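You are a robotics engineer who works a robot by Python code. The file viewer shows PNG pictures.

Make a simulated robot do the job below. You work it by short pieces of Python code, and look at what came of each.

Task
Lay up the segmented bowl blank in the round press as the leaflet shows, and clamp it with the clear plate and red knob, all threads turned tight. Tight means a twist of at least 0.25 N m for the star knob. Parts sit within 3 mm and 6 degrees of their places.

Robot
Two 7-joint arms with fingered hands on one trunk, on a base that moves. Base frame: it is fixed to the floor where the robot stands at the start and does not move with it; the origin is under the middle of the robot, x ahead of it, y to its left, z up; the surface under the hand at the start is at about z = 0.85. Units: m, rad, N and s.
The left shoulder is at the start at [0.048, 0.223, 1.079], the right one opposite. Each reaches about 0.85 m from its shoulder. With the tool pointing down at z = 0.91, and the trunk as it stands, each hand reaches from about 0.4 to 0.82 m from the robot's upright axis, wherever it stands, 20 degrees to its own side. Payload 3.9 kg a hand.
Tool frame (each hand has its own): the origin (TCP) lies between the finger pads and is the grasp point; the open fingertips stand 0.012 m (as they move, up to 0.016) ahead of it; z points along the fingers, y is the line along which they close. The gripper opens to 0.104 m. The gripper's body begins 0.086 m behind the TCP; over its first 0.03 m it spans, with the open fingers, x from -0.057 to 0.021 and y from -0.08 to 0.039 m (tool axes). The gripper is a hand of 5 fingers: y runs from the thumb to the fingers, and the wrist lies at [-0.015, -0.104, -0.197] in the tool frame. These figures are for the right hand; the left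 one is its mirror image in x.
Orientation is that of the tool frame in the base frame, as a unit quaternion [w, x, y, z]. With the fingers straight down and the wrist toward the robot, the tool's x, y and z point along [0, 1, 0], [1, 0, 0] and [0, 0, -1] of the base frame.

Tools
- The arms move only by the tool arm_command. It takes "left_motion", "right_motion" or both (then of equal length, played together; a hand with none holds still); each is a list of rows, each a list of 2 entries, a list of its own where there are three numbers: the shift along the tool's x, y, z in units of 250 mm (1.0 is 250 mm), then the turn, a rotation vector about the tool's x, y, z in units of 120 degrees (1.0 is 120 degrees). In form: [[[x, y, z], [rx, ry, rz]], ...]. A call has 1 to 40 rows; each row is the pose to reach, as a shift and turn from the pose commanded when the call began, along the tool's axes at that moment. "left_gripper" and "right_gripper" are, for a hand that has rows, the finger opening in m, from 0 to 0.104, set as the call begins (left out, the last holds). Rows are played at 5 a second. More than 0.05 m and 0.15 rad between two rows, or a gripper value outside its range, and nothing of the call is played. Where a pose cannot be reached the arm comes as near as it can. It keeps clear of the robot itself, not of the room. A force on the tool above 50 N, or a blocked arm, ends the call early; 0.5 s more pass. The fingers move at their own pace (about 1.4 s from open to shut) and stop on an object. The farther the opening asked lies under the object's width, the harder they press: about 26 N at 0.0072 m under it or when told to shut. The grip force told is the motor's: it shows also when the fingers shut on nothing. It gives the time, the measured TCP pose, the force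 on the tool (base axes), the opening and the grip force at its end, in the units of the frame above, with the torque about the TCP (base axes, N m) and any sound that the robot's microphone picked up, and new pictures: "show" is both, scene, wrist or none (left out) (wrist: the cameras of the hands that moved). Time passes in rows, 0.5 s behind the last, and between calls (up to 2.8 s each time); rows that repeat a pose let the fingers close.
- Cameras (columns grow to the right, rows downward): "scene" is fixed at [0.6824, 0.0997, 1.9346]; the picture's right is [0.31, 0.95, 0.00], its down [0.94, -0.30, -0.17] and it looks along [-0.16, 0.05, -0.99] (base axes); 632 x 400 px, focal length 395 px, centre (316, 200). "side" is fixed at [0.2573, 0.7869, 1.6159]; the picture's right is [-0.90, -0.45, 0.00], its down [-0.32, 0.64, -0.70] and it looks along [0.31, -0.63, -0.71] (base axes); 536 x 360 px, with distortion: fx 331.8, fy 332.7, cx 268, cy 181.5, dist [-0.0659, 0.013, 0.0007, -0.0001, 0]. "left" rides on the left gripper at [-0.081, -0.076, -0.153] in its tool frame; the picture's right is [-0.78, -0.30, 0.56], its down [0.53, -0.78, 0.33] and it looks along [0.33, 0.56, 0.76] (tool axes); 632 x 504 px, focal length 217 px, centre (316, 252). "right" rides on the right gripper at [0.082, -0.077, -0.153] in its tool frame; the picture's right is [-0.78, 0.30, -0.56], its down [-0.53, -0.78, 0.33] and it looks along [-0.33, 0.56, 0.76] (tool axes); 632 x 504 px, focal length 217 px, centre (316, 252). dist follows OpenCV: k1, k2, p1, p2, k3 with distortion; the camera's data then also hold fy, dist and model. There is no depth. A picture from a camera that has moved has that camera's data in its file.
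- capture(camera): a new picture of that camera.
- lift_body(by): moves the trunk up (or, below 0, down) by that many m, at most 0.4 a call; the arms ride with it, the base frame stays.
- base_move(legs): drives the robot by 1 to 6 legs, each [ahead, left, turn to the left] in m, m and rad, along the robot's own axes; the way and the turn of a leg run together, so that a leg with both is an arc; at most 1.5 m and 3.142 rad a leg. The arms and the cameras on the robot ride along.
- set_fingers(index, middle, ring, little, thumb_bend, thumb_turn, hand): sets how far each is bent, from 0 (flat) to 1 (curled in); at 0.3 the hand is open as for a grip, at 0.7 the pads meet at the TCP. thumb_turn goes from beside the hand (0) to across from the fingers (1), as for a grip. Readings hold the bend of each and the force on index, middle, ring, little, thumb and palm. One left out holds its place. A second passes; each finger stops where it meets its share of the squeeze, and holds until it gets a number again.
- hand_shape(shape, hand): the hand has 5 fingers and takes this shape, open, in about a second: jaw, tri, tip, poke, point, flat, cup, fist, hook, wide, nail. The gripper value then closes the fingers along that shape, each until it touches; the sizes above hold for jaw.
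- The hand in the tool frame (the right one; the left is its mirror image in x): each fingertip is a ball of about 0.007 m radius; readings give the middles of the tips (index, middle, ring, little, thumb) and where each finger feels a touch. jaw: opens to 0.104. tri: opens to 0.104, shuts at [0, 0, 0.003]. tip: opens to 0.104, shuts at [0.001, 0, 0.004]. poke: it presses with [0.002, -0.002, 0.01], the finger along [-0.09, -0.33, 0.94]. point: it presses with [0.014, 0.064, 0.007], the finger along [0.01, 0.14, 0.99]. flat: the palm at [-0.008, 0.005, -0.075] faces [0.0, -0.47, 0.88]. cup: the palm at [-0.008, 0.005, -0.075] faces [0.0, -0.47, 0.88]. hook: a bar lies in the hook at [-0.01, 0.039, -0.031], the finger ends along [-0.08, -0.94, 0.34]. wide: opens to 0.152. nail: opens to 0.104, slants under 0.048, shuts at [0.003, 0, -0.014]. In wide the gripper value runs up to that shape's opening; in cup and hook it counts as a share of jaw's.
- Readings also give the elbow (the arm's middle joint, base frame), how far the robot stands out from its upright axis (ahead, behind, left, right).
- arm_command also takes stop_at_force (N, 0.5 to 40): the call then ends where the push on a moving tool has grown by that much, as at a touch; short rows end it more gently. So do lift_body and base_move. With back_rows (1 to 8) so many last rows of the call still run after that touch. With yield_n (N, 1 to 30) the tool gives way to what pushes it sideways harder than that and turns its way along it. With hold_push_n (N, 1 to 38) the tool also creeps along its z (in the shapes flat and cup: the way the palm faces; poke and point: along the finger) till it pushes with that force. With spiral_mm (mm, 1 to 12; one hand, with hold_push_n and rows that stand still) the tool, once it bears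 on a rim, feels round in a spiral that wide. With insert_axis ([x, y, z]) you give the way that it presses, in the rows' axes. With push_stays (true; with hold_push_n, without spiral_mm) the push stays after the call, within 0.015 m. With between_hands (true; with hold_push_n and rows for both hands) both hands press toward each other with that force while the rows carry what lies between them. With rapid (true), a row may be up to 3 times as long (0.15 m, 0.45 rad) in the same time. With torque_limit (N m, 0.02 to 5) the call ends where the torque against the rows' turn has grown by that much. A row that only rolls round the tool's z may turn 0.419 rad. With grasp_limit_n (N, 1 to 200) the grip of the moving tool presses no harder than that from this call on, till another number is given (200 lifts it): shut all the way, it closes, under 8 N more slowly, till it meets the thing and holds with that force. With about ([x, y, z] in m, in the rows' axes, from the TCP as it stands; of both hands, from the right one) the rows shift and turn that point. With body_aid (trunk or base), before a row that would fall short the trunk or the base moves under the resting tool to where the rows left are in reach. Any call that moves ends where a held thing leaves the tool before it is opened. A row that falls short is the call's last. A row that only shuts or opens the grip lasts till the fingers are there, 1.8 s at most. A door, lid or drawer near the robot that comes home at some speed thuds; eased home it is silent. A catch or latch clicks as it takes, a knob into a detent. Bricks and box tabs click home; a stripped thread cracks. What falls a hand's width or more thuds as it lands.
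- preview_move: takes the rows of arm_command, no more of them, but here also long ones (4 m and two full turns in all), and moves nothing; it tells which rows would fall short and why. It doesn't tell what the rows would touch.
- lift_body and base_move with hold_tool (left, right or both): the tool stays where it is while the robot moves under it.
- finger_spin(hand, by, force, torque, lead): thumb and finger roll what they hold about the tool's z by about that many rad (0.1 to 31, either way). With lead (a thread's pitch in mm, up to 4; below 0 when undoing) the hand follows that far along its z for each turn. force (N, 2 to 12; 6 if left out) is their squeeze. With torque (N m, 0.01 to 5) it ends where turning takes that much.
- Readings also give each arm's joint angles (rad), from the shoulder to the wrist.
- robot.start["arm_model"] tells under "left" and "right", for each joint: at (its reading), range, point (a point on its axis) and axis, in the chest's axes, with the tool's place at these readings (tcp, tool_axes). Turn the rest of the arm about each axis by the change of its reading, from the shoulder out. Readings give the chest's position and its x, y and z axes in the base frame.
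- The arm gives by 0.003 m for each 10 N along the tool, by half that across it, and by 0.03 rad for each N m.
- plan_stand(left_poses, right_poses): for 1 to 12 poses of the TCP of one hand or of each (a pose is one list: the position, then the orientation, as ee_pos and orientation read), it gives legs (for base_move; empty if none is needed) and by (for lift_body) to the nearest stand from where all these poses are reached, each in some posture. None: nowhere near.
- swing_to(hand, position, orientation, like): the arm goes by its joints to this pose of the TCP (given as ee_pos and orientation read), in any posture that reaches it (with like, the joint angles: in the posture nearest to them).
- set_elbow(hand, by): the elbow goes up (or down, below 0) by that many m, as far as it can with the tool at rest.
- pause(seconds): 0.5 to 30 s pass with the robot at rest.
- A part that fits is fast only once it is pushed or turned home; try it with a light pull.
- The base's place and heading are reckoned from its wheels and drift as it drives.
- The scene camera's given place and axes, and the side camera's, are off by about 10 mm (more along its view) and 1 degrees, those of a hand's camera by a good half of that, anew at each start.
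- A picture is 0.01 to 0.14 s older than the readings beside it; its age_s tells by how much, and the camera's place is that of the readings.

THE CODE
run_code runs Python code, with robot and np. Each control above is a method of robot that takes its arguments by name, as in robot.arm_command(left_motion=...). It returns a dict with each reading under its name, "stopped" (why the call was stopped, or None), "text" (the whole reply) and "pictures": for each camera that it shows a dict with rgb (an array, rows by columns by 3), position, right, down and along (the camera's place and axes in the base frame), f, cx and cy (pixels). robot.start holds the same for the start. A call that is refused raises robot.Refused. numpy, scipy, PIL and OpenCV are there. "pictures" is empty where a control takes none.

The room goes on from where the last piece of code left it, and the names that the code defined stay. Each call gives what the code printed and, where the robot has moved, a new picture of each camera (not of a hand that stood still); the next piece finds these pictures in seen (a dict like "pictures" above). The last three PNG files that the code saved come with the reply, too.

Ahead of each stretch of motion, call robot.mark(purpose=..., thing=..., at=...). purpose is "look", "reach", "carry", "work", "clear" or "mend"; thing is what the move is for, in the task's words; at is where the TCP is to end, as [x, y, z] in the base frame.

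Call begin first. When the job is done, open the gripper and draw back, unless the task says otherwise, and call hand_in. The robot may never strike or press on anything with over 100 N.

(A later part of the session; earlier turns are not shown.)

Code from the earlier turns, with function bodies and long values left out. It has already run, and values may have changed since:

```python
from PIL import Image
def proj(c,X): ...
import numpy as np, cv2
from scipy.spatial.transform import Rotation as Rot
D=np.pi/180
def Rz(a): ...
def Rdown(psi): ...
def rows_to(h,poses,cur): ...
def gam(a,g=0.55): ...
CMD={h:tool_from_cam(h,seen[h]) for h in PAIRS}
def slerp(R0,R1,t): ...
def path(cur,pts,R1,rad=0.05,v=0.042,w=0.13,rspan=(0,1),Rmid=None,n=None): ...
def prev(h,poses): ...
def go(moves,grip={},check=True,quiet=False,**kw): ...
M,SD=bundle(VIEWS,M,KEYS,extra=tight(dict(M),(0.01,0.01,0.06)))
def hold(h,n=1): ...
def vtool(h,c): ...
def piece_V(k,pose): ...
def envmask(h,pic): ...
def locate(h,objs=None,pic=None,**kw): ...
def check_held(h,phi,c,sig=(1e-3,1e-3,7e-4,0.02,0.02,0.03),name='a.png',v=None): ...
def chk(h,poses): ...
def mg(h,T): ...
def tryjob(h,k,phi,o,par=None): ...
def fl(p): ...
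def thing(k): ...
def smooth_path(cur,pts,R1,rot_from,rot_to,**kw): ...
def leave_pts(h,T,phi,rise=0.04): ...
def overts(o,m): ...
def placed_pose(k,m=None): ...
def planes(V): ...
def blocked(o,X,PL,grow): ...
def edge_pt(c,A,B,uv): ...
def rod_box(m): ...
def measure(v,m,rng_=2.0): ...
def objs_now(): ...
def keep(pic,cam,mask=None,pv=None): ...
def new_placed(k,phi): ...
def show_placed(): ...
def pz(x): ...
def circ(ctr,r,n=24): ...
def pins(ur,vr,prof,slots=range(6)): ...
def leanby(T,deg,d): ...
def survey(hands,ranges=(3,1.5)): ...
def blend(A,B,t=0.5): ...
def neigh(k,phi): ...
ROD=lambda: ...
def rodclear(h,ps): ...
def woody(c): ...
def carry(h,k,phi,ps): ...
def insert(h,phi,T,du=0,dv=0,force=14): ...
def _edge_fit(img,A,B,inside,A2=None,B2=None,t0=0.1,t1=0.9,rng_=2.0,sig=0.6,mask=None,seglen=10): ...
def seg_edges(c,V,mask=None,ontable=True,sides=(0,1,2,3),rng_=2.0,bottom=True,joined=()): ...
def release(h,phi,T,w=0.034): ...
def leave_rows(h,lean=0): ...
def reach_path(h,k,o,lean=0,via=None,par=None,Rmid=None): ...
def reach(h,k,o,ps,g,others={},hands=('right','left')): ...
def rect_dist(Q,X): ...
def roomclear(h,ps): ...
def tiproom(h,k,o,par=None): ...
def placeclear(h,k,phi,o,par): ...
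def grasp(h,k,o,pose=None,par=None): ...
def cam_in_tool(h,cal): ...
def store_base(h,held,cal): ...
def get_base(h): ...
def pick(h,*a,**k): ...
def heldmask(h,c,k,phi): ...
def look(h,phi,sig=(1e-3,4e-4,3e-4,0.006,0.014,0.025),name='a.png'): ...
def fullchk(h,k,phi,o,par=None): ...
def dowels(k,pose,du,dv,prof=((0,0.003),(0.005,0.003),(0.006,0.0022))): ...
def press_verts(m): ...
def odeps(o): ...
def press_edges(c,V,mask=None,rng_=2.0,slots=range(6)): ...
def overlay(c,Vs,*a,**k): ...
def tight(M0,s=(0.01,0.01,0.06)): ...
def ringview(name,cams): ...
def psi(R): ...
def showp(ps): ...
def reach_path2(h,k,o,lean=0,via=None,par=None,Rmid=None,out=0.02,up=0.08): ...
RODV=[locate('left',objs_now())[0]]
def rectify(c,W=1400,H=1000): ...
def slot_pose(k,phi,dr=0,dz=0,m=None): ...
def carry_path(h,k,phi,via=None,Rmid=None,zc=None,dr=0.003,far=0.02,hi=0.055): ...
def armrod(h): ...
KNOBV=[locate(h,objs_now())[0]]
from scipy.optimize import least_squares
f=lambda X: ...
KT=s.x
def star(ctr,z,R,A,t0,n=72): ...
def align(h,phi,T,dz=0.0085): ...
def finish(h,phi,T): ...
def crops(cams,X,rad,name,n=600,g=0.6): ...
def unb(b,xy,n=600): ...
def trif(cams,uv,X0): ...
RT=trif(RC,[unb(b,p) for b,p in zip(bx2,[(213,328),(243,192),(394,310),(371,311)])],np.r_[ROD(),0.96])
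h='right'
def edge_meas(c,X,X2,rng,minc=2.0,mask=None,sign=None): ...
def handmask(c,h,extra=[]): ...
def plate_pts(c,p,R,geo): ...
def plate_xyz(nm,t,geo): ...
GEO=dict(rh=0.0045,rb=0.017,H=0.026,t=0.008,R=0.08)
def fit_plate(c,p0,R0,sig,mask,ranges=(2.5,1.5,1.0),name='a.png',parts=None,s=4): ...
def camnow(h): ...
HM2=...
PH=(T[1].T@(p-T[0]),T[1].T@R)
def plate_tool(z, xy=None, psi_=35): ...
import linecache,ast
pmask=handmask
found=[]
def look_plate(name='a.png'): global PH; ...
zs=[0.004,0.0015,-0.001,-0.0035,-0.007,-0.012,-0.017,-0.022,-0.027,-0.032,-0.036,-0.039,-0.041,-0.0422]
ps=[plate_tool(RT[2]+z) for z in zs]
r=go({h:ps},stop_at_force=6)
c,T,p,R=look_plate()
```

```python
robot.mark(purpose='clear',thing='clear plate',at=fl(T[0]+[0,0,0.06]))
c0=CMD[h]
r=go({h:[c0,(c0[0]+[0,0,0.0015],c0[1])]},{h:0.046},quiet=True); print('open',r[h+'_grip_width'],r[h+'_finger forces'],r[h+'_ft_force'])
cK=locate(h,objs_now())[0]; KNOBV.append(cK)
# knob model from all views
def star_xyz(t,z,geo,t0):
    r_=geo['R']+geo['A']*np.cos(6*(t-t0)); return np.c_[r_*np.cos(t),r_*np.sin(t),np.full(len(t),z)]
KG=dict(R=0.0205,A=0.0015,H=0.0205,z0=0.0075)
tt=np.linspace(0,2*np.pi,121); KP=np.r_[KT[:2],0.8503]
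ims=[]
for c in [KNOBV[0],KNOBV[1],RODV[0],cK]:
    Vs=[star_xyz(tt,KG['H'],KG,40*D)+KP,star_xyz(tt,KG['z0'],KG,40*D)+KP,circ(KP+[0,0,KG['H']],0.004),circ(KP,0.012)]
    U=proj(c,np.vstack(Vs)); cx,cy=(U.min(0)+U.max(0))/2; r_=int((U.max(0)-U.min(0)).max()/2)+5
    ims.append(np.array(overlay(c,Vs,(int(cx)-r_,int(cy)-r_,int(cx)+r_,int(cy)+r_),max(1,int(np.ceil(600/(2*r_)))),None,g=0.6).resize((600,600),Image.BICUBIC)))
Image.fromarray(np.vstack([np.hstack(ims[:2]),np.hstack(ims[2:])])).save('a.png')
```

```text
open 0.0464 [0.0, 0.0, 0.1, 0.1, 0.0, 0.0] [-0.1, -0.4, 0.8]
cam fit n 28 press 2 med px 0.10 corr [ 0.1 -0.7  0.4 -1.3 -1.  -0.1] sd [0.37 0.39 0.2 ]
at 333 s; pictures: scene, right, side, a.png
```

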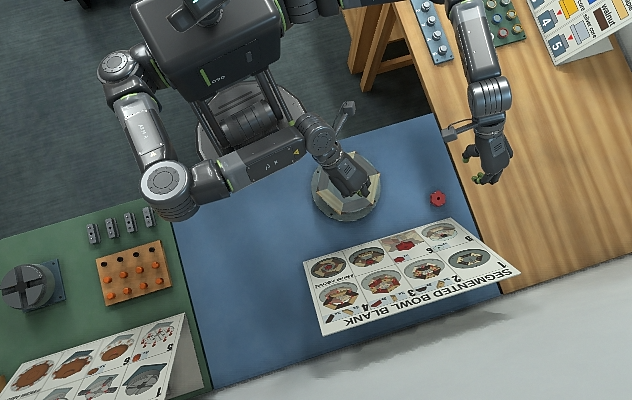

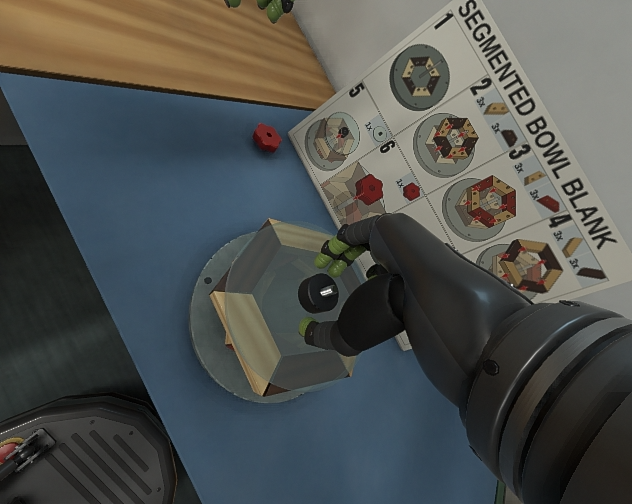

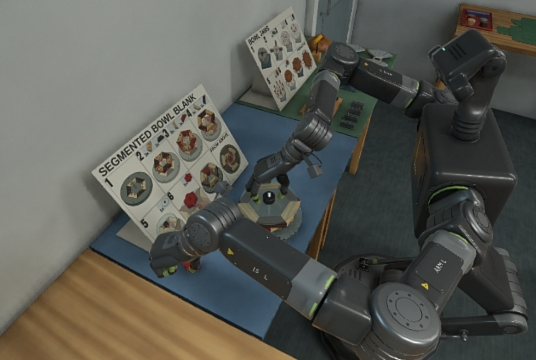

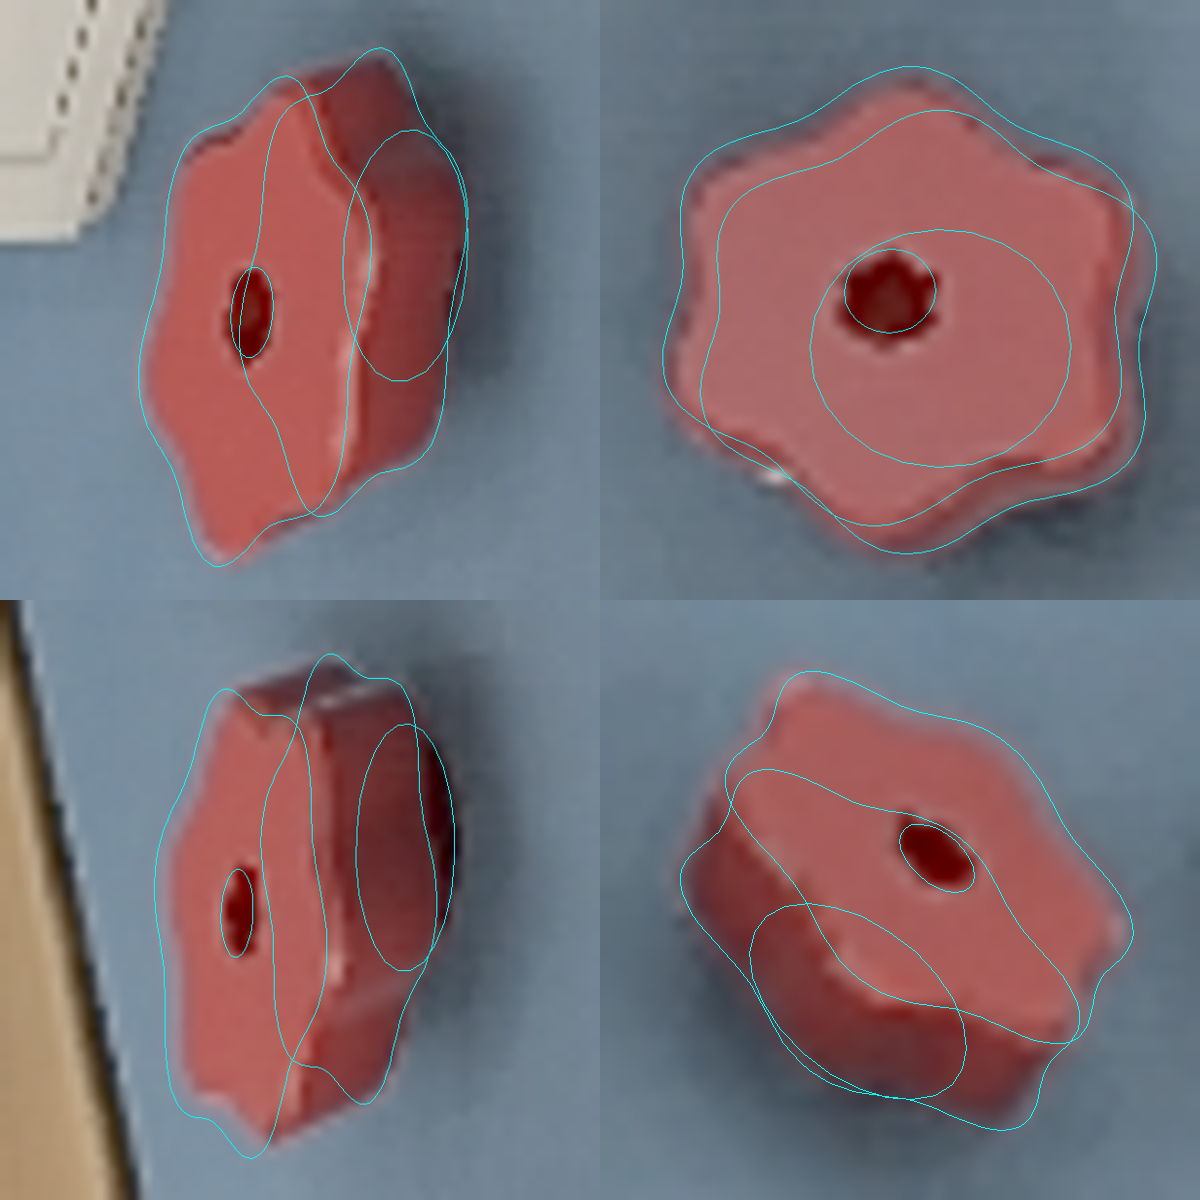

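```python
h='right'; c0=CMD[h]
PARK2=(np.array([0.585,-0.05,0.96]),Rdown(95*D))
psR=[(c0[0]+[0,0,0.004],c0[1])]; psR+=smooth_path(psR[0],[c0[0]+[0,0,0.062],(0.53,0.13,0.995),PARK2[0]],PARK2[1],0.05,0,rad=0.03)
print(len(psR),roomclear(h,psR),prev(h,psR)); showp(psR)
h='left'; gK=(np.r_[KT[:2],0.868],Rdown(70*D))
psL=smooth_path(CMD[h],[gK[0]+[0,0,0.085],gK[0]+[0,0,0.036]],gK[1],0,0.03,rad=0.04,n=len(psR)-1)+[(gK[0]+[0,0,0.031],gK[1])]
print(len(psL),roomclear(h,psL+[gK]),prev(h,psL+[gK])); showp(psL)
top=(np.r_[RT[:2],RT[2]+0.018],gK[1])
seq=psL[::3]+[gK,(gK[0]+[0,0,0.1],gK[1]),(top[0]+[0,0,0.02],gK[1]),top]+[(top[0],Rdown(a*D)) for a in range(50,-200,-20)]
n=len(seq); rr_=psR+[psR[-1]]*40
print(robot.preview_move(left_motion=rows_to(h,seq,CMD[h]),right_motion=rows_to('right',(psR[::3]+[psR[-1]]*40)[:n],CMD['right']))['text'],n)
```

```text
13 [119. 190. 243.] every row is in reach
[([0.506, 0.26, 0.947], 35), ([0.506, 0.26, 0.958], 35), ([0.506, 0.259, 0.988], 35), ([0.512, 0.225, 1.003], 39), ([0.52, 0.186, 0.999], 46), ([0.526, 0.151, 0.997], 53), ([0.534, 0.119, 0.993], 60), ([0.543, 0.089, 0.987], 68), ([0.552, 0.058, 0.981], 75), ([0.562, 0.025, 0.975], 82), ([0.573, -0.012, 0.967], 89), ([0.582, -0.04, 0.962], 94), ([0.585, -0.05, 0.96], 95)]
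13 [  5. 619. 223.] every row is in reach
[([0.577, 0.547, 0.983], 17), ([0.581, 0.54, 0.98], 21), ([0.586, 0.532, 0.976], 27), ([0.591, 0.525, 0.972], 33), ([0.595, 0.519, 0.968], 39), ([0.599, 0.512, 0.965], 45), ([0.602, 0.506, 0.96], 51), ([0.606, 0.5, 0.955], 57), ([0.61, 0.495, 0.947], 63), ([0.612, 0.49, 0.936], 69), ([0.613, 0.489, 0.913], 70), ([0.613, 0.489, 0.904], 70), ([0.613, 0.489, 0.899], 70)]
left hand would fall short: row 21, 22 (row 21: joint 3, 7 at its end (1 is at the shoulder); short by 0.001 m and 0.716 rad; another posture of the arm reaches the last pose; with body_aid the robot looks for a place from which the rows are in reach)
left fingertips at the last pose, as now bent (base frame): [[0.483, 0.273, 0.976], [0.48, 0.255, 0.976], [0.508, 0.234, 1.035], [0.507, 0.223, 1.042], [0.53, 0.256, 0.977]]
right fingertips at the last pose, as now bent (base frame): [[0.573, -0.022, 0.957], [0.591, -0.02, 0.957], [0.61, -0.056, 1.017], [0.622, -0.056, 1.023], [0.586, -0.083, 0.958]] 22
at 333 s; pictures: scene, side
```

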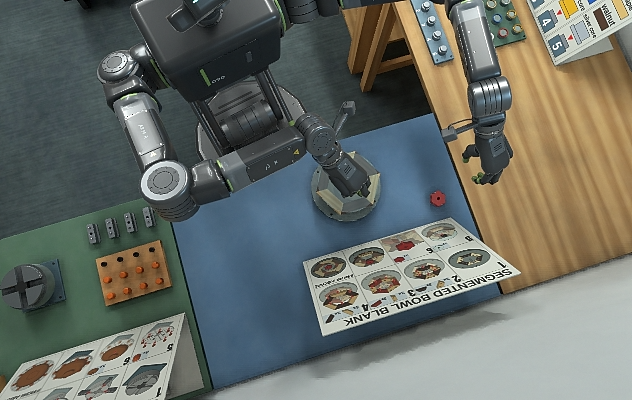

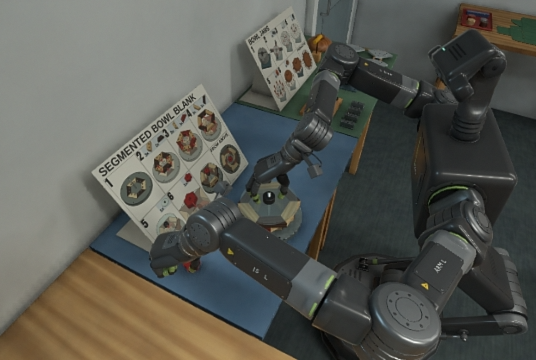

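```python
robot.mark(purpose='reach',thing='red star knob',at=fl(gK[0]))
r=go({'left':psL,'right':psR},{'left':0.05})
h='left'; c=camnow(h); T=vtool(h,c); KNOBV.append(c); print(r['left_fingertips'])
Vs=[star_xyz(tt,KG['H'],KG,40*D)+KP,star_xyz(tt,KG['z0'],KG,40*D)+KP,circ(KP+[0,0,KG['H']],0.004),circ(KP,0.012)]
overlay(c,Vs,(260,240,380,360),8,'a.png',g=0.6)
```

```text
left rows 13 t 336.0 at [0.6114 0.4911 0.8983] err mm [-1.5  1.9 -0.7] rot [-0.49  0.01  0.59] F [-0.5, -0.5, -0.1] M [0.03, 0.01, 0.02] w 0.0494 0.0
right rows 13 t 336.0 at [ 0.5856 -0.0518  0.9618] err mm [ 0.6 -1.8  1.8] rot [ 0.34 -0.   -0.16] F [-0.4, 0.4, -0.3] M [-0.05, 0.0, -0.01] w 0.0462 0.1
[[-0.0088, 0.0322, 0.0042], [0.0085, 0.032, 0.004], [0.0249, -0.007, -0.0557], [0.0363, -0.0082, -0.0626], [-0.001, -0.033, 0.0029]]
at 336 s; pictures: scene, right, left, side, a.png
```

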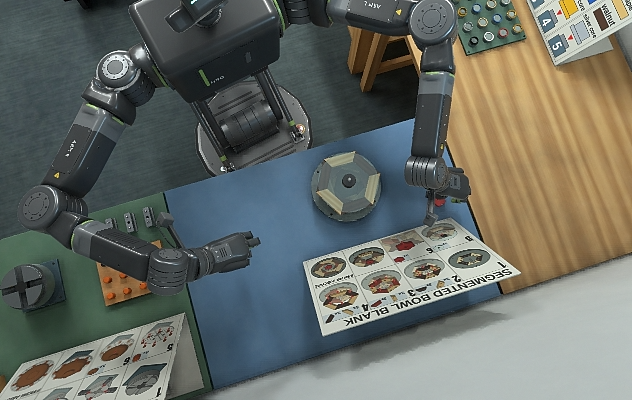

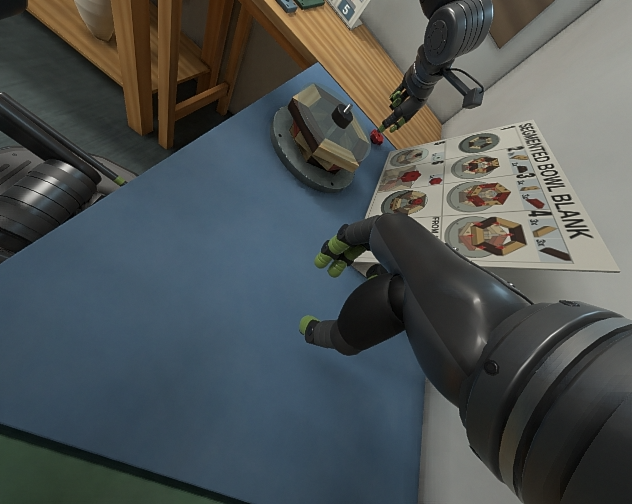

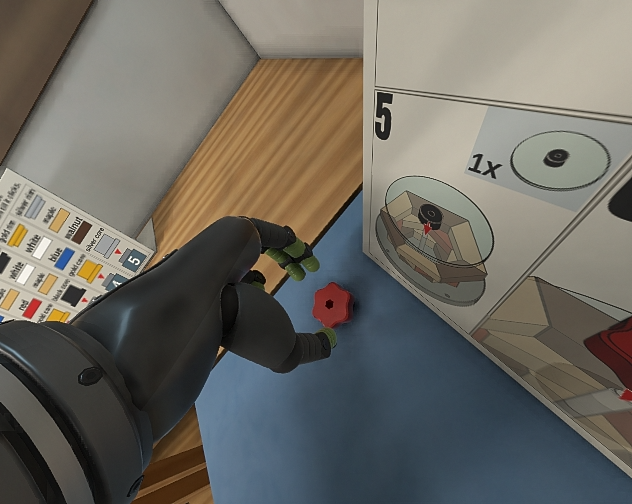

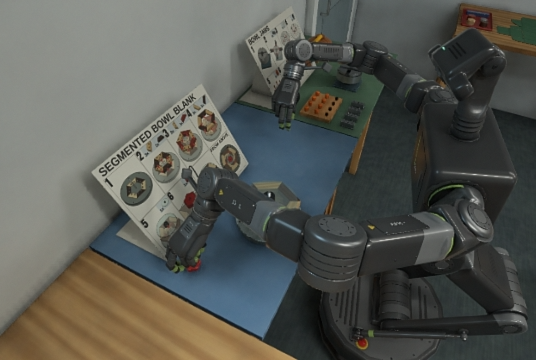

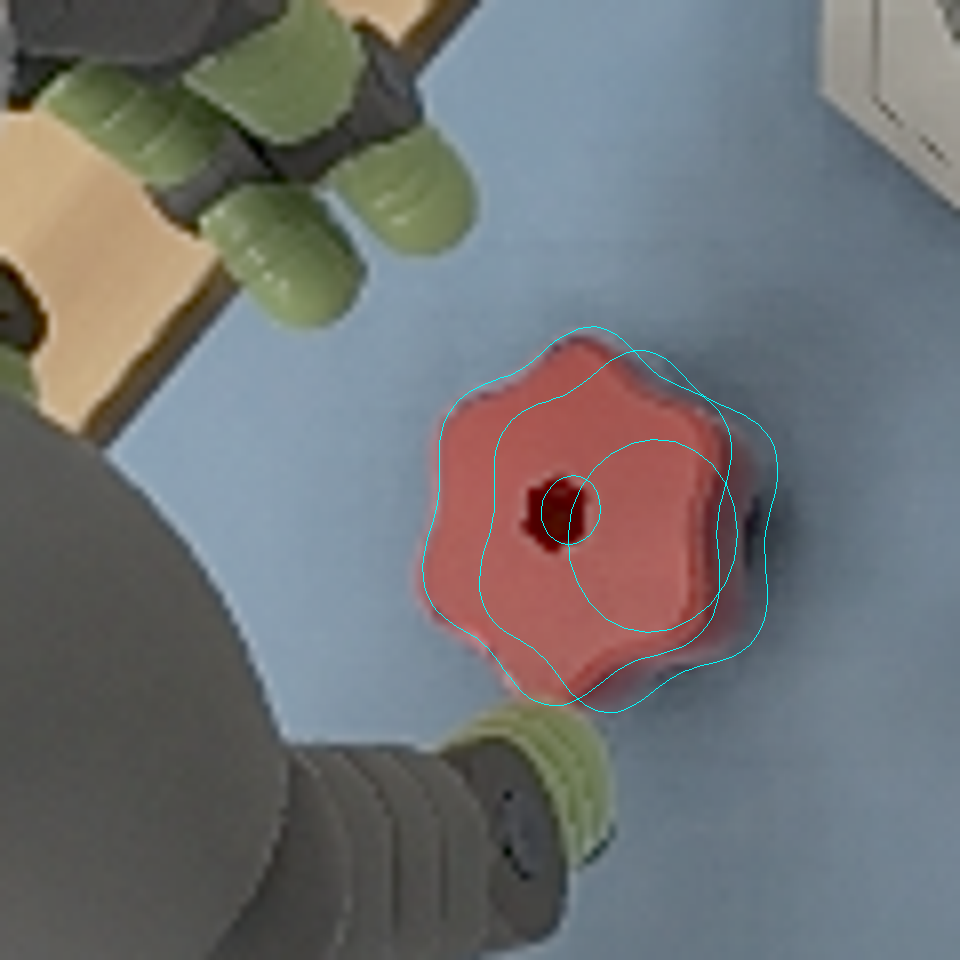

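```python
def knob_xyz(nm,t,g):
    if nm=='hole': return np.c_[g['rh']*np.cos(t),g['rh']*np.sin(t),np.full(len(t),g['H'])]
    return star_xyz(t,g['H']-0.0007 if nm=='top' else g['z0']+0.0005,g,0)
def knob_edges(c,p,R,g,rng,mask):
    cam=R.T@(c['position']-p); E=[]; t=np.linspace(0,2*np.pi,72,endpoint=False)
    X=knob_xyz('top',t,g); d=knob_xyz('top',t+0.01,g)-X; n=np.c_[d[:,1],-d[:,0]]; n/=np.linalg.norm(n,axis=1)[:,None]
    v=cam[:2]-X[:,:2]; fa=(n*v).sum(1)/np.linalg.norm(v,axis=1); rad=(X[:,:2]*v).sum(1)/np.linalg.norm(v,axis=1)/np.linalg.norm(X[:,:2],axis=1)
    for nm,ts in (('hole',t[::4]),('top',t[(fa<-0.15)&(rad<0)]),('bot',t[(fa>0.2)&(rad>0.2)&(rad<0.93)])):
        U,N,ok=edge_meas(c,knob_xyz(nm,ts,g)@R.T+p,knob_xyz(nm,ts+0.02,g)@R.T+p,rng,minc=5,mask=mask); E.append((nm,ts[ok],U[ok],N[ok]))
    return E
def kres(c,p,R,g,E): return np.concatenate([((proj(c,knob_xyz(nm,t,g)@R.T+p)-U)*N).sum(1) for nm,t,U,N in E])
KG=dict(R=0.0200,A=0.0015,H=0.0205,z0=0.008,rh=0.0043)
def green(c):
    a=c['rgb'].astype(float); g=(a[...,1]>a[...,0]*1.05)&(a[...,1]>a[...,2]*1.3)
    return cv2.dilate(cv2.morphologyEx(g.astype(np.uint8),cv2.MORPH_OPEN,np.ones((2,2),np.uint8)),np.ones((5,5),np.uint8))>0
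cams=[KNOBV[0],KNOBV[1],RODV[0],cK,KNOBV[-1]]; keys=['R','A','H','z0','rh']
x=np.r_[[KG[k] for k in keys],40*D,np.tile(KP,len(cams))]; x[-3:-1]+=[-0.0015,0.001]; x0=x.copy()
for rng in (2.5,1.5,1.0):
    g=dict(zip(keys,x[:5])); Es=[knob_edges(c,x[6+3*i:9+3*i],Rz(x[5]),g,rng,green(c)) for i,c in enumerate(cams)]
    def f(x):
        g=dict(zip(keys,x[:5])); return np.concatenate([kres(c,x[6+3*i:9+3*i],Rz(x[5]),g,Es[i])/0.2 for i,c in enumerate(cams)]+[(x[6:]-x0[6:])/np.tile([2e-3,2e-3,6e-4],len(cams)),(x[:5]-x0[:5])/2e-3])
    so=least_squares(f,x,loss='soft_l1',x_scale=np.r_[np.full(5,1e-3),0.02,np.full(3*len(cams),1e-3)]); x=so.x
KG=dict(zip(keys,x[:5])); print(KG,x[5]/D,x[6:].reshape(-1,3),np.median(np.abs(so.fun))*0.2)
KA=x[5]; KP=x[-3:]
def kover(c,p,R,name,E=None,s=8):
    return overlay(c,[knob_xyz(nm,tt,KG)@R.T+p for nm in ('top','bot','hole')],None,s,name,None if E is None else np.vstack([e[2] for e in E]),g=0.6)
kover(cams[-1],KP,Rz(KA),'a.png',Es[-1]);
```

```text
{'R': np.float64(0.019200062580934735), 'A': np.float64(0.001449166207233553), 'H': np.float64(0.021125447273801272), 'z0': np.float64(0.0068756805763356054), 'rh': np.float64(0.0040913304383107365)} 40.84763475795436 [[0.6125 0.4891 0.8503]
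 [0.6115 0.4894 0.8505]
 [0.6139 0.4911 0.848 ]
 [0.6124 0.4891 0.8503]
 [0.6114 0.4898 0.8507]] 0.12711117620629694
at 336 s; pictures: a.png
```

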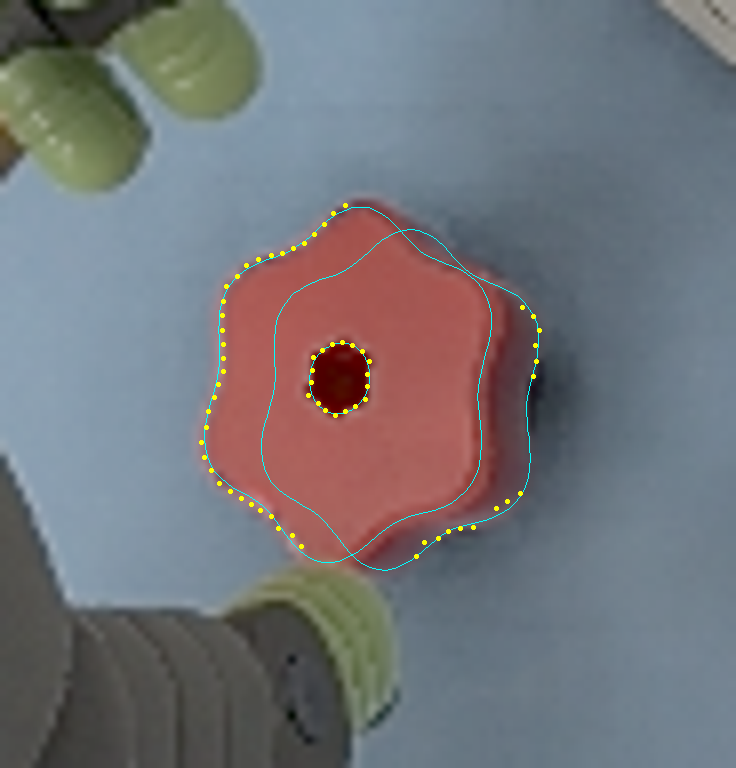

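```python
CMD[h]=blend(CMD[h],T,0.7)
R1=Rdown(KA+30*D); tgt=KP+[0,0,0.018]
ps=path(CMD[h],[tgt+[0,0,0.018],tgt],R1,v=0.008,rad=0.008,rspan=(0,0.4))
r=go({h:ps},stop_at_force=3); print(r['stopped'],r['left_finger forces'])
assert not r['stopped']
r=go({h:hold(h,3)},{h:0.0},grasp_limit_n=16,quiet=True); print('w',r[h+'_grip_width'],r[h+'_finger forces'],r.get(h+'_touch'),r[h+'_fingertips'],r[h+'_gripper_force'])
def fit_knob(c,p0,R0,sig,mask,ranges=(2.5,1.5,1.0),name='a.png'):
    x=np.zeros(6); pose=lambda x:(p0+x[:3],Rot.from_rotvec(x[3:]).as_matrix()@R0)
    for rng in ranges:
        E=knob_edges(c,*pose(x),KG,rng,mask)
        so=least_squares(lambda x:np.r_[kres(c,*pose(x),KG,E)/0.2,x/np.array(sig)],x,loss='soft_l1',x_scale=np.array(sig)); x=so.x
    p,R=pose(x); print('knob n',[len(e[1]) for e in E],'med px %.2f'%(np.median(np.abs(so.fun[:-6]))*0.2),'d mm',(x[:3]*1e3).round(2),'deg',(x[3:]/D).round(2)); kover(c,p,R,name,E)
    return p,R
c=camnow(h); T=vtool(h,c)
kmask=lambda c: green(c)|pmask(c,h,[[(0,330),(220,215),(250,215),(292,290),(296,312),(320,314),(326,330),(300,365),(100,504),(0,504)]])
p,R=fit_knob(c,T[0]-[0,0,0.018],Rz(KA),[2e-3,2e-3,5e-4,0.006,0.006,0.06],kmask(c))
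KH=(T[1].T@(p-T[0]),T[1].T@R); print(p,T[0],KH[0]*1e3); KH0=KH; cKH=c
```

```text
left rows 6 t 338.0 at [0.6113 0.4908 0.8698] err mm [-0.1  0.9  1.1] rot [ 0.08 -0.05  0.04] F [-0.4, -0.2, -0.1] M [0.0, 0.03, 0.01] w 0.0494 0.1
None [0.1, 0.1, 0.0, 0.0, 0.0, 0.0]
  >> left_mean force: [-0.15, 0.16, 0.28]
  >> right_mean force: [-0.02, 0.02, -0.02]
w 0.0334 [6.0, 5.1, 0.0, 0.0, 10.5, 0.0] [[-0.0081, 0.0206, 0.0031], [0.0069, 0.0191, 0.0039], None, None, [-0.0023, -0.0208, 0.0031]] [[-0.0093, 0.0249, 0.0035], [0.0081, 0.0238, 0.0042], [0.0249, -0.0078, -0.0607], [0.0362, -0.0077, -0.0674], [0.0003, -0.0245, 0.0027]] 12.7
knob n [18, 7, 13] med px 0.17 d mm [ 1.58 -0.53 -0.3 ] deg [-0.08  0.2   0.2 ]
[0.6127 0.4904 0.8515] [0.6111 0.4909 0.8698] [-1.6578 -0.0197 18.2975]
at 340 s; pictures: scene, left, side, a.png
```

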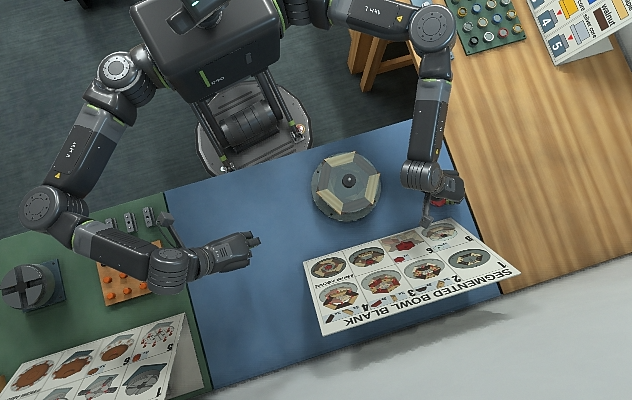

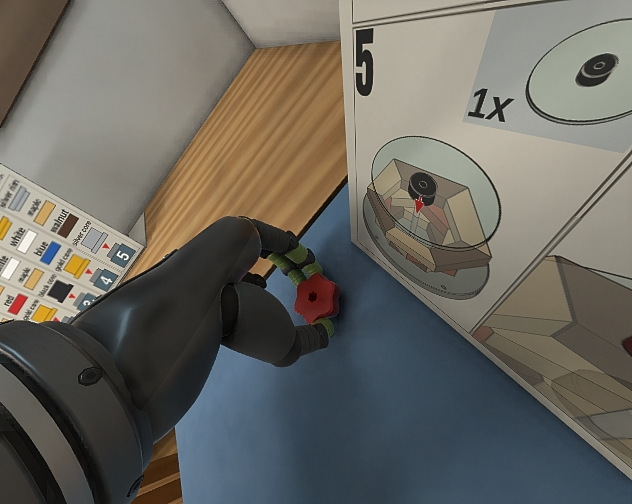

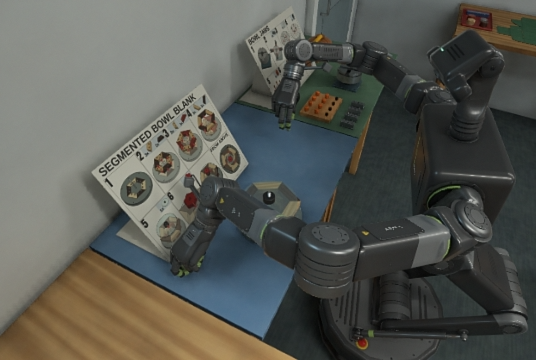

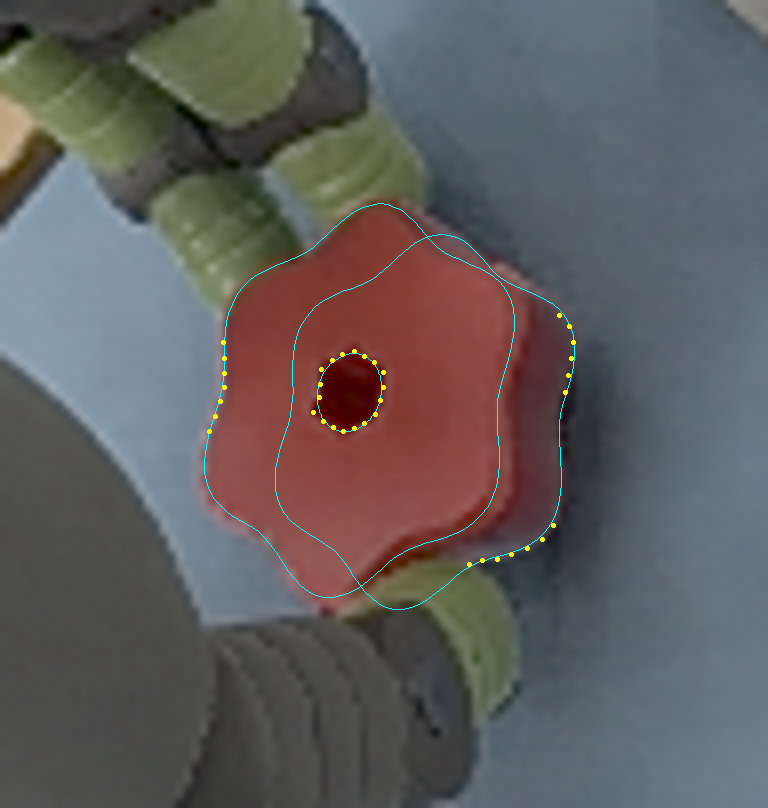

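```python
def knob_tool(z,psi_,xy=None,KHx=None):
    KHx=KHx or KH
    Rt=Rdown(psi_*D); n=Rt@KHx[1][:,2]; ax=np.cross(n,[0,0,1]); Rt=Rot.from_rotvec(ax).as_matrix()@Rt
    return np.r_[RT[:2] if xy is None else xy,z]-Rt@KHx[0],Rt
c0=CMD[h]
for p0_ in (70,90,110):
    pA,RA=knob_tool(RT[2]+0.006,p0_)
    ps=smooth_path(c0,[c0[0]+[0,0,0.09],(0.545,0.345,1.005),pA+[0,0,0.018],pA+[0,0,0.004]],RA,0.05,0.04,rad=0.04,v=0.036)+[(pA+[0,0,0.001],RA),(pA,RA)]
    seq=ps[1::2]+[knob_tool(RT[2]-0.004,a) for a in range(p0_,-171,-10)]
    print(p0_,len(ps[1::2]),roomclear(h,seq[2:]),prev(h,seq)[:200])
```

```text
70 7 [ 97. 460. 239.] left hand would fall short: row 26, 27, 28, 29, 30, 31, 32 (row 26: joint 3, 7 at its end (1 is at the shoulder); short by 0.001 m and 1.763 rad; another posture of the arm reaches the last pose; with
90 7 [ 95. 460. 239.] left hand would fall short: row 28, 29, 30, 31, 32, 33, 34 (row 28: joint 3, 7 at its end (1 is at the shoulder); short by 0.002 m and 1.763 rad; another posture of the arm reaches the last pose; with
110 7 [ 95. 447. 232.] left hand would fall short: row 30, 31, 32, 33, 34, 35, 36 (row 30: joint 3, 7 at its end (1 is at the shoulder); short by 0.001 m and 1.763 rad; another posture of the arm reaches the last pose; with
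at 340 s; pictures: scene, side
```

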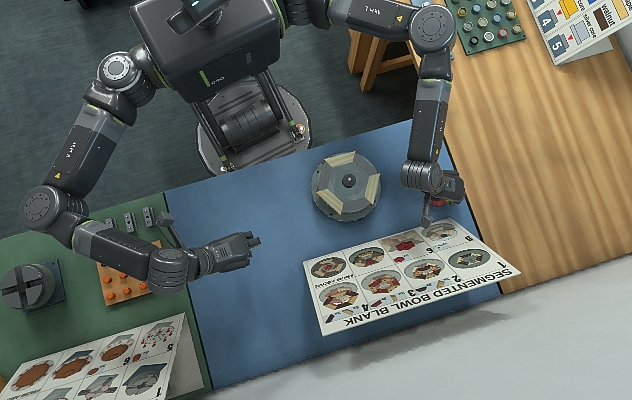

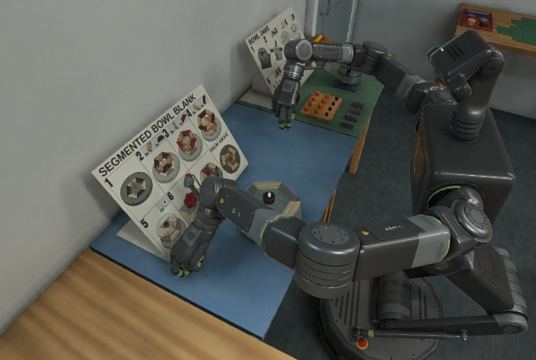

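```python
def rows_to(h,poses,cur):
    p0,R0=cur; rows=[]; last=np.zeros(3)
    for p,R in poses:
        rv=Rot.from_matrix(R0.T@R).as_rotvec(); a=np.linalg.norm(rv)
        if a>1e-6: rv=min((rv/a*(a+2*np.pi*k) for k in (-1,0,1)),key=lambda v:np.linalg.norm(v-last))
        last=rv; rows.append([(R0.T@(p-p0)/0.25).tolist(),(rv/(120*D)).tolist()])
    return rows
for p0_ in (70,90,110,130):
    pA,RA=knob_tool(RT[2]+0.006,p0_)
    ps=smooth_path(c0,[c0[0]+[0,0,0.09],(0.545,0.345,1.005),pA+[0,0,0.018],pA+[0,0,0.004]],RA,0.05,0.04,rad=0.04,v=0.036)+[(pA+[0,0,0.001],RA),(pA,RA)]
    seq=ps[1::2]+[knob_tool(RT[2]-0.004,a) for a in range(p0_,-181,-10)]
    print(p0_,len(ps[1::2]),roomclear(h,seq[2:]),prev(h,seq[:40])[:200])
```

```text
70 7 [ 97. 460. 239.] every row is in reach
90 7 [ 95. 460. 239.] every row is in reach
110 7 [ 95. 447. 232.] every row is in reach
130 7 [ 89. 440. 220.] every row is in reach
at 340 s; pictures: scene, side
```

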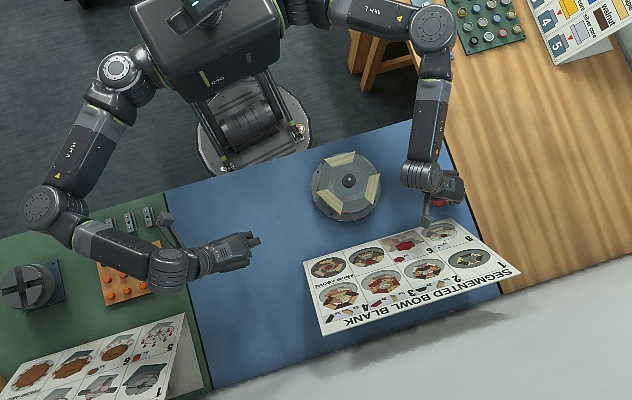

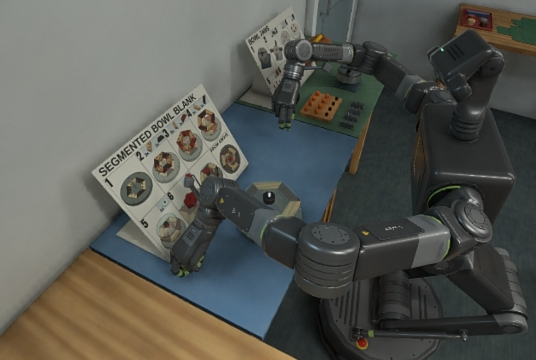

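```python
PSI0=100
pA,RA=knob_tool(RT[2]+0.006,PSI0)
ps=[(c0[0]+[0,0,0.003],c0[1])]
ps+=smooth_path(ps[0],[c0[0]+[0,0,0.09],(0.545,0.345,1.005),pA+[0,0,0.018],pA+[0,0,0.004]],RA,0.06,0.04,rad=0.04,v=0.036)+[(pA+[0,0,0.001],RA),(pA,RA)]
showp(ps)
robot.mark(purpose='carry',thing='red star knob',at=fl(knob_tool(RT[2]-0.002,PSI0)[0]))
r=go({h:ps}); print(r[h+'_finger forces'],r[h+'_grip_width'],r[h+'_joint angles'],r[h+'_elbow'])
def look_knob(name='a.png',sig=[1e-3,1e-3,5e-4,0.015,0.015,0.06]):
    global KH
    c,v=locate(h,objs_now()); T=vtool(h,c)
    p,R=fit_knob(c,T[0]+T[1]@KH[0],T[1]@KH[1],sig,kmask(c),name=name)
    KH=(T[1].T@(p-T[0]),T[1].T@R); print('knob bottom vs rod top mm',((p-RT)*1e3).round(2),'normal',(R[:,2]/D)[:2].round(2),'in tool',(KH[0]*1e3).round(2))
    return c,T,p,R
c,T,p,R=look_knob()
PLP=np.r_[RT[:2],RT[2]-0.0403]
overlay(c,[circ(RT,0.003),circ(RT-[0,0,0.014],0.004),circ(p,0.0044)]+[plate_xyz(nm,tt,GEO)+PLP for nm in ('hubtop','hubbase','rimtop','rimbot')]+[overts('p%d'%k,M) for k in (16,9,10,6,12,2)],(260,215,430,395),6,'b.png')
```

```text
[([0.611, 0.49, 0.872], 71), ([0.611, 0.49, 0.88], 71), ([0.611, 0.49, 0.906], 71), ([0.61, 0.487, 0.94], 71), ([0.6, 0.466, 0.965], 75), ([0.587, 0.436, 0.976], 79), ([0.573, 0.406, 0.985], 84), ([0.559, 0.376, 0.995], 89), ([0.545, 0.345, 1.002], 94), ([0.53, 0.314, 1.005], 98), ([0.516, 0.283, 1.004], 100), ([0.505, 0.26, 0.999], 100), ([0.505, 0.26, 0.99], 100), ([0.505, 0.26, 0.987], 100), ([0.505, 0.26, 0.986], 100)]
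left rows 15 t 342.9 at [0.503  0.2595 0.9856] err mm [-1.6 -0.3 -0.8] rot [ 0.4   0.25 -0.21] F [-0.1, 0.3, -0.3] M [0.02, -0.01, 0.02] w 0.0337 15.6
[7.8, 7.4, 0.0, 0.0, 14.4, 0.1] 0.0337 [2.412, 0.201, -2.149, 1.614, 1.965, -1.801, 2.635] [0.3064, 0.3668, 1.2733]
cam fit n 33 press 0 med px 0.15 corr [ 0.5 -0.2 -1.3  2.2 -0.5 -0.9] sd [0.53 0.49 0.26]
knob n [18, 8, 11] med px 0.24 d mm [ 0.07 -0.38  0.45] deg [-1.05  0.37  0.39]
knob bottom vs rod top mm [-0.47 -0.76  6.57] normal [0.6  0.52] in tool [-1.67 -0.4  17.84]
at 343 s; pictures: scene, left, side, a.png, b.png
```

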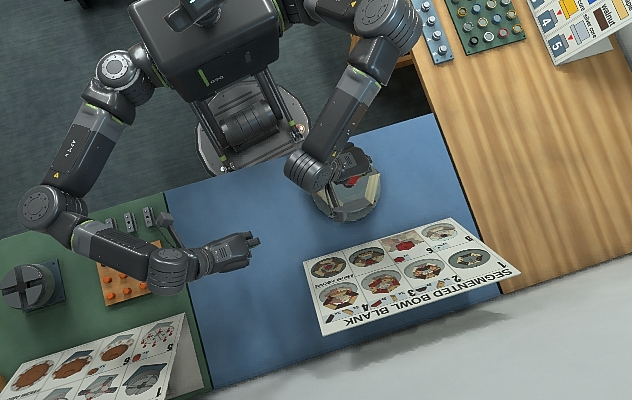

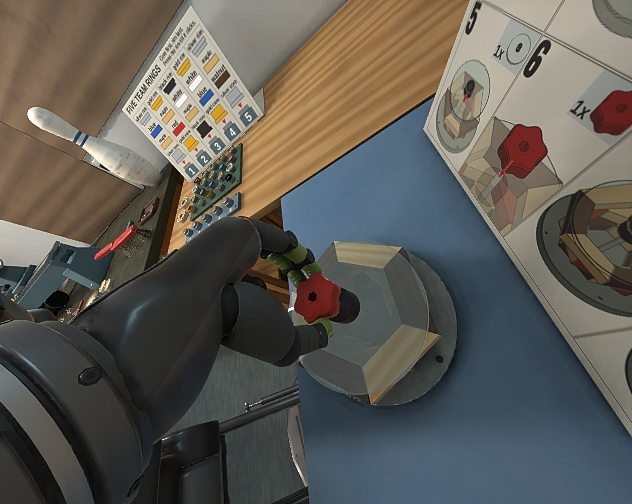

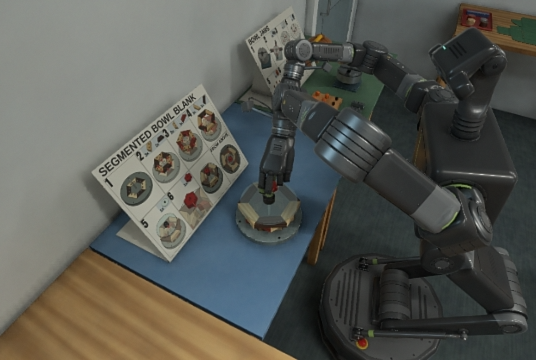

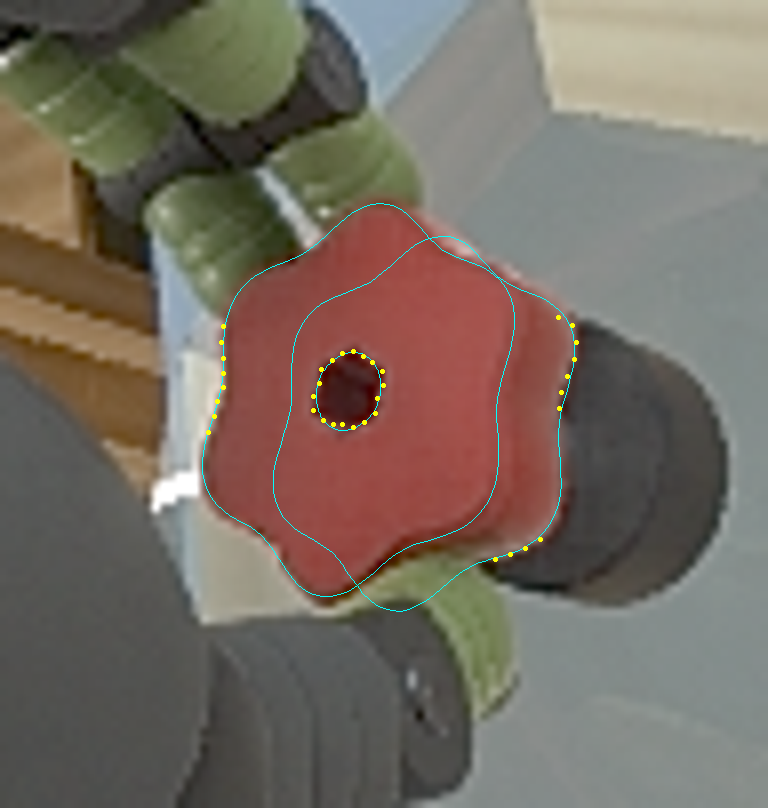

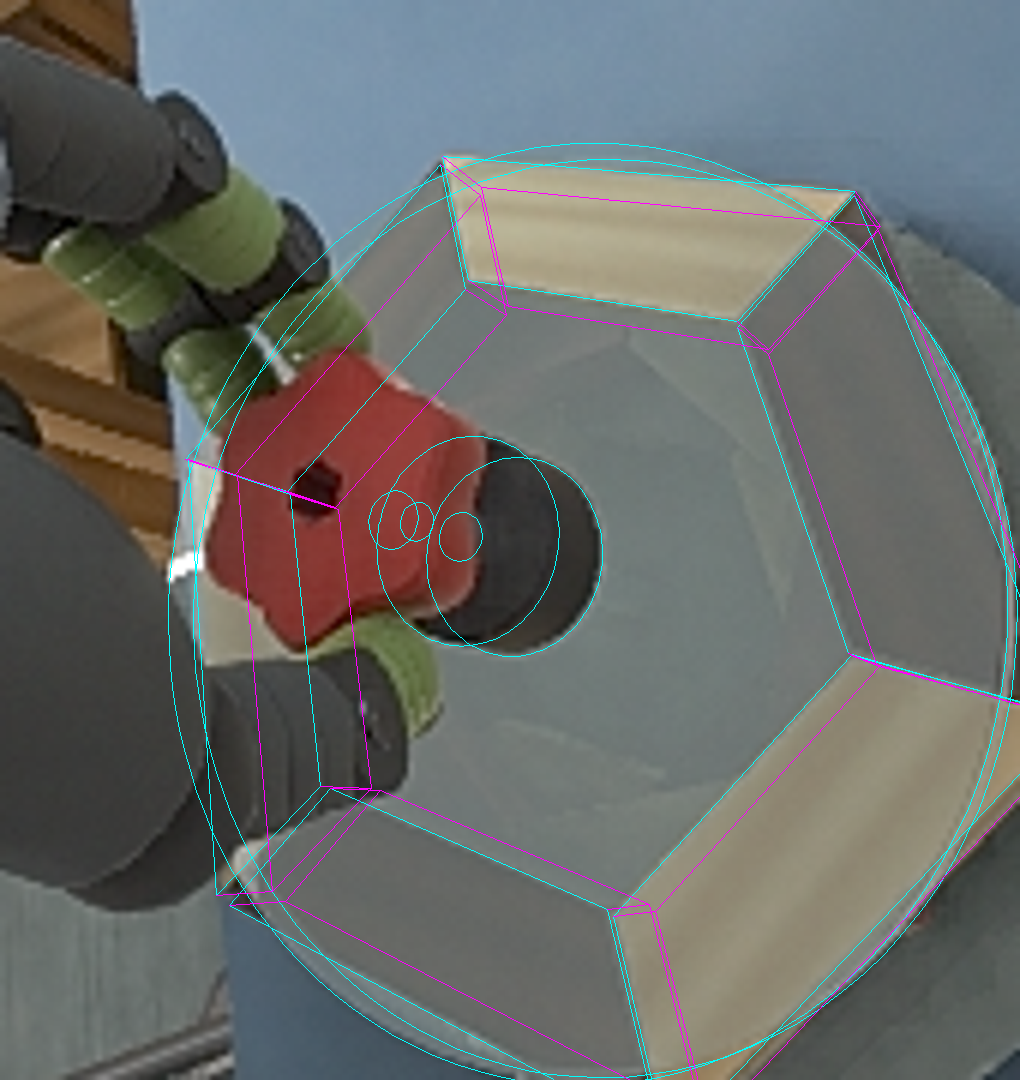

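```python
KH=(0.5*(KH[0]+KH0[0]),slerp(KH0[1],KH[1],0.25))
CMD[h]=blend(CMD[h],T,0.85)
ps=[knob_tool(RT[2]+z,PSI0) for z in np.r_[0.004,np.arange(0.002,-0.0125,-0.0013)]]
r=go({h:ps},stop_at_force=4); print(r['stopped'],r[h+'_finger forces'])
c,T,p,R=look_knob()
def sideview(name='b.png'):
    cr=locate('right',objs_now())[0]; u=proj(cr,RT); b=(int(u[0])-30,int(u[1])-26,int(u[0])+26,int(u[1])+30)
    Image.fromarray(gam(cr['rgb'],0.6)).crop(b).resize((784,784),Image.BICUBIC).save(name); return cr
cr=sideview()
```

```text
STOPPED: stopped in row 13 (left hand): the force on the tool changed by as much as was asked; the commanded pose now lies on the row's line, as far along as the tool got
left rows 13 t 346.1 at [0.5032 0.261  0.9705] err mm [-1.4  1.   2.6] rot [-0.07  0.02  0.19] F [-0.3, -0.9, 0.6] M [-0.04, 0.0, -0.01] w 0.0337 16.3
stopped in row 13 (left hand): the force on the tool changed by as much as was asked; the commanded pose now lies on the row's line, as far along as the tool got [7.5, 6.1, 0.0, 0.0, 15.5, 0.1]
cam fit n 34 press 2 med px 0.11 corr [ 1.3 -0.1 -2.4  0.2  0.2 -1.4] sd [0.42 0.4  0.23]
knob n [18, 8, 11] med px 0.16 d mm [-0.44 -0.61  0.26] deg [-1.17  0.17  1.58]
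knob bottom vs rod top mm [ 0.35 -0.87 -8.36] normal [0.12 1.2 ] in tool [-1.12 -0.73 17.8 ]
cam fit n 28 press 2 med px 0.20 corr [ 0.4  0.5 -0.2 -0.5  2.6 -2. ] sd [0.74 0.74 0.82]
at 346 s; pictures: scene, left, side, a.png, b.png
```

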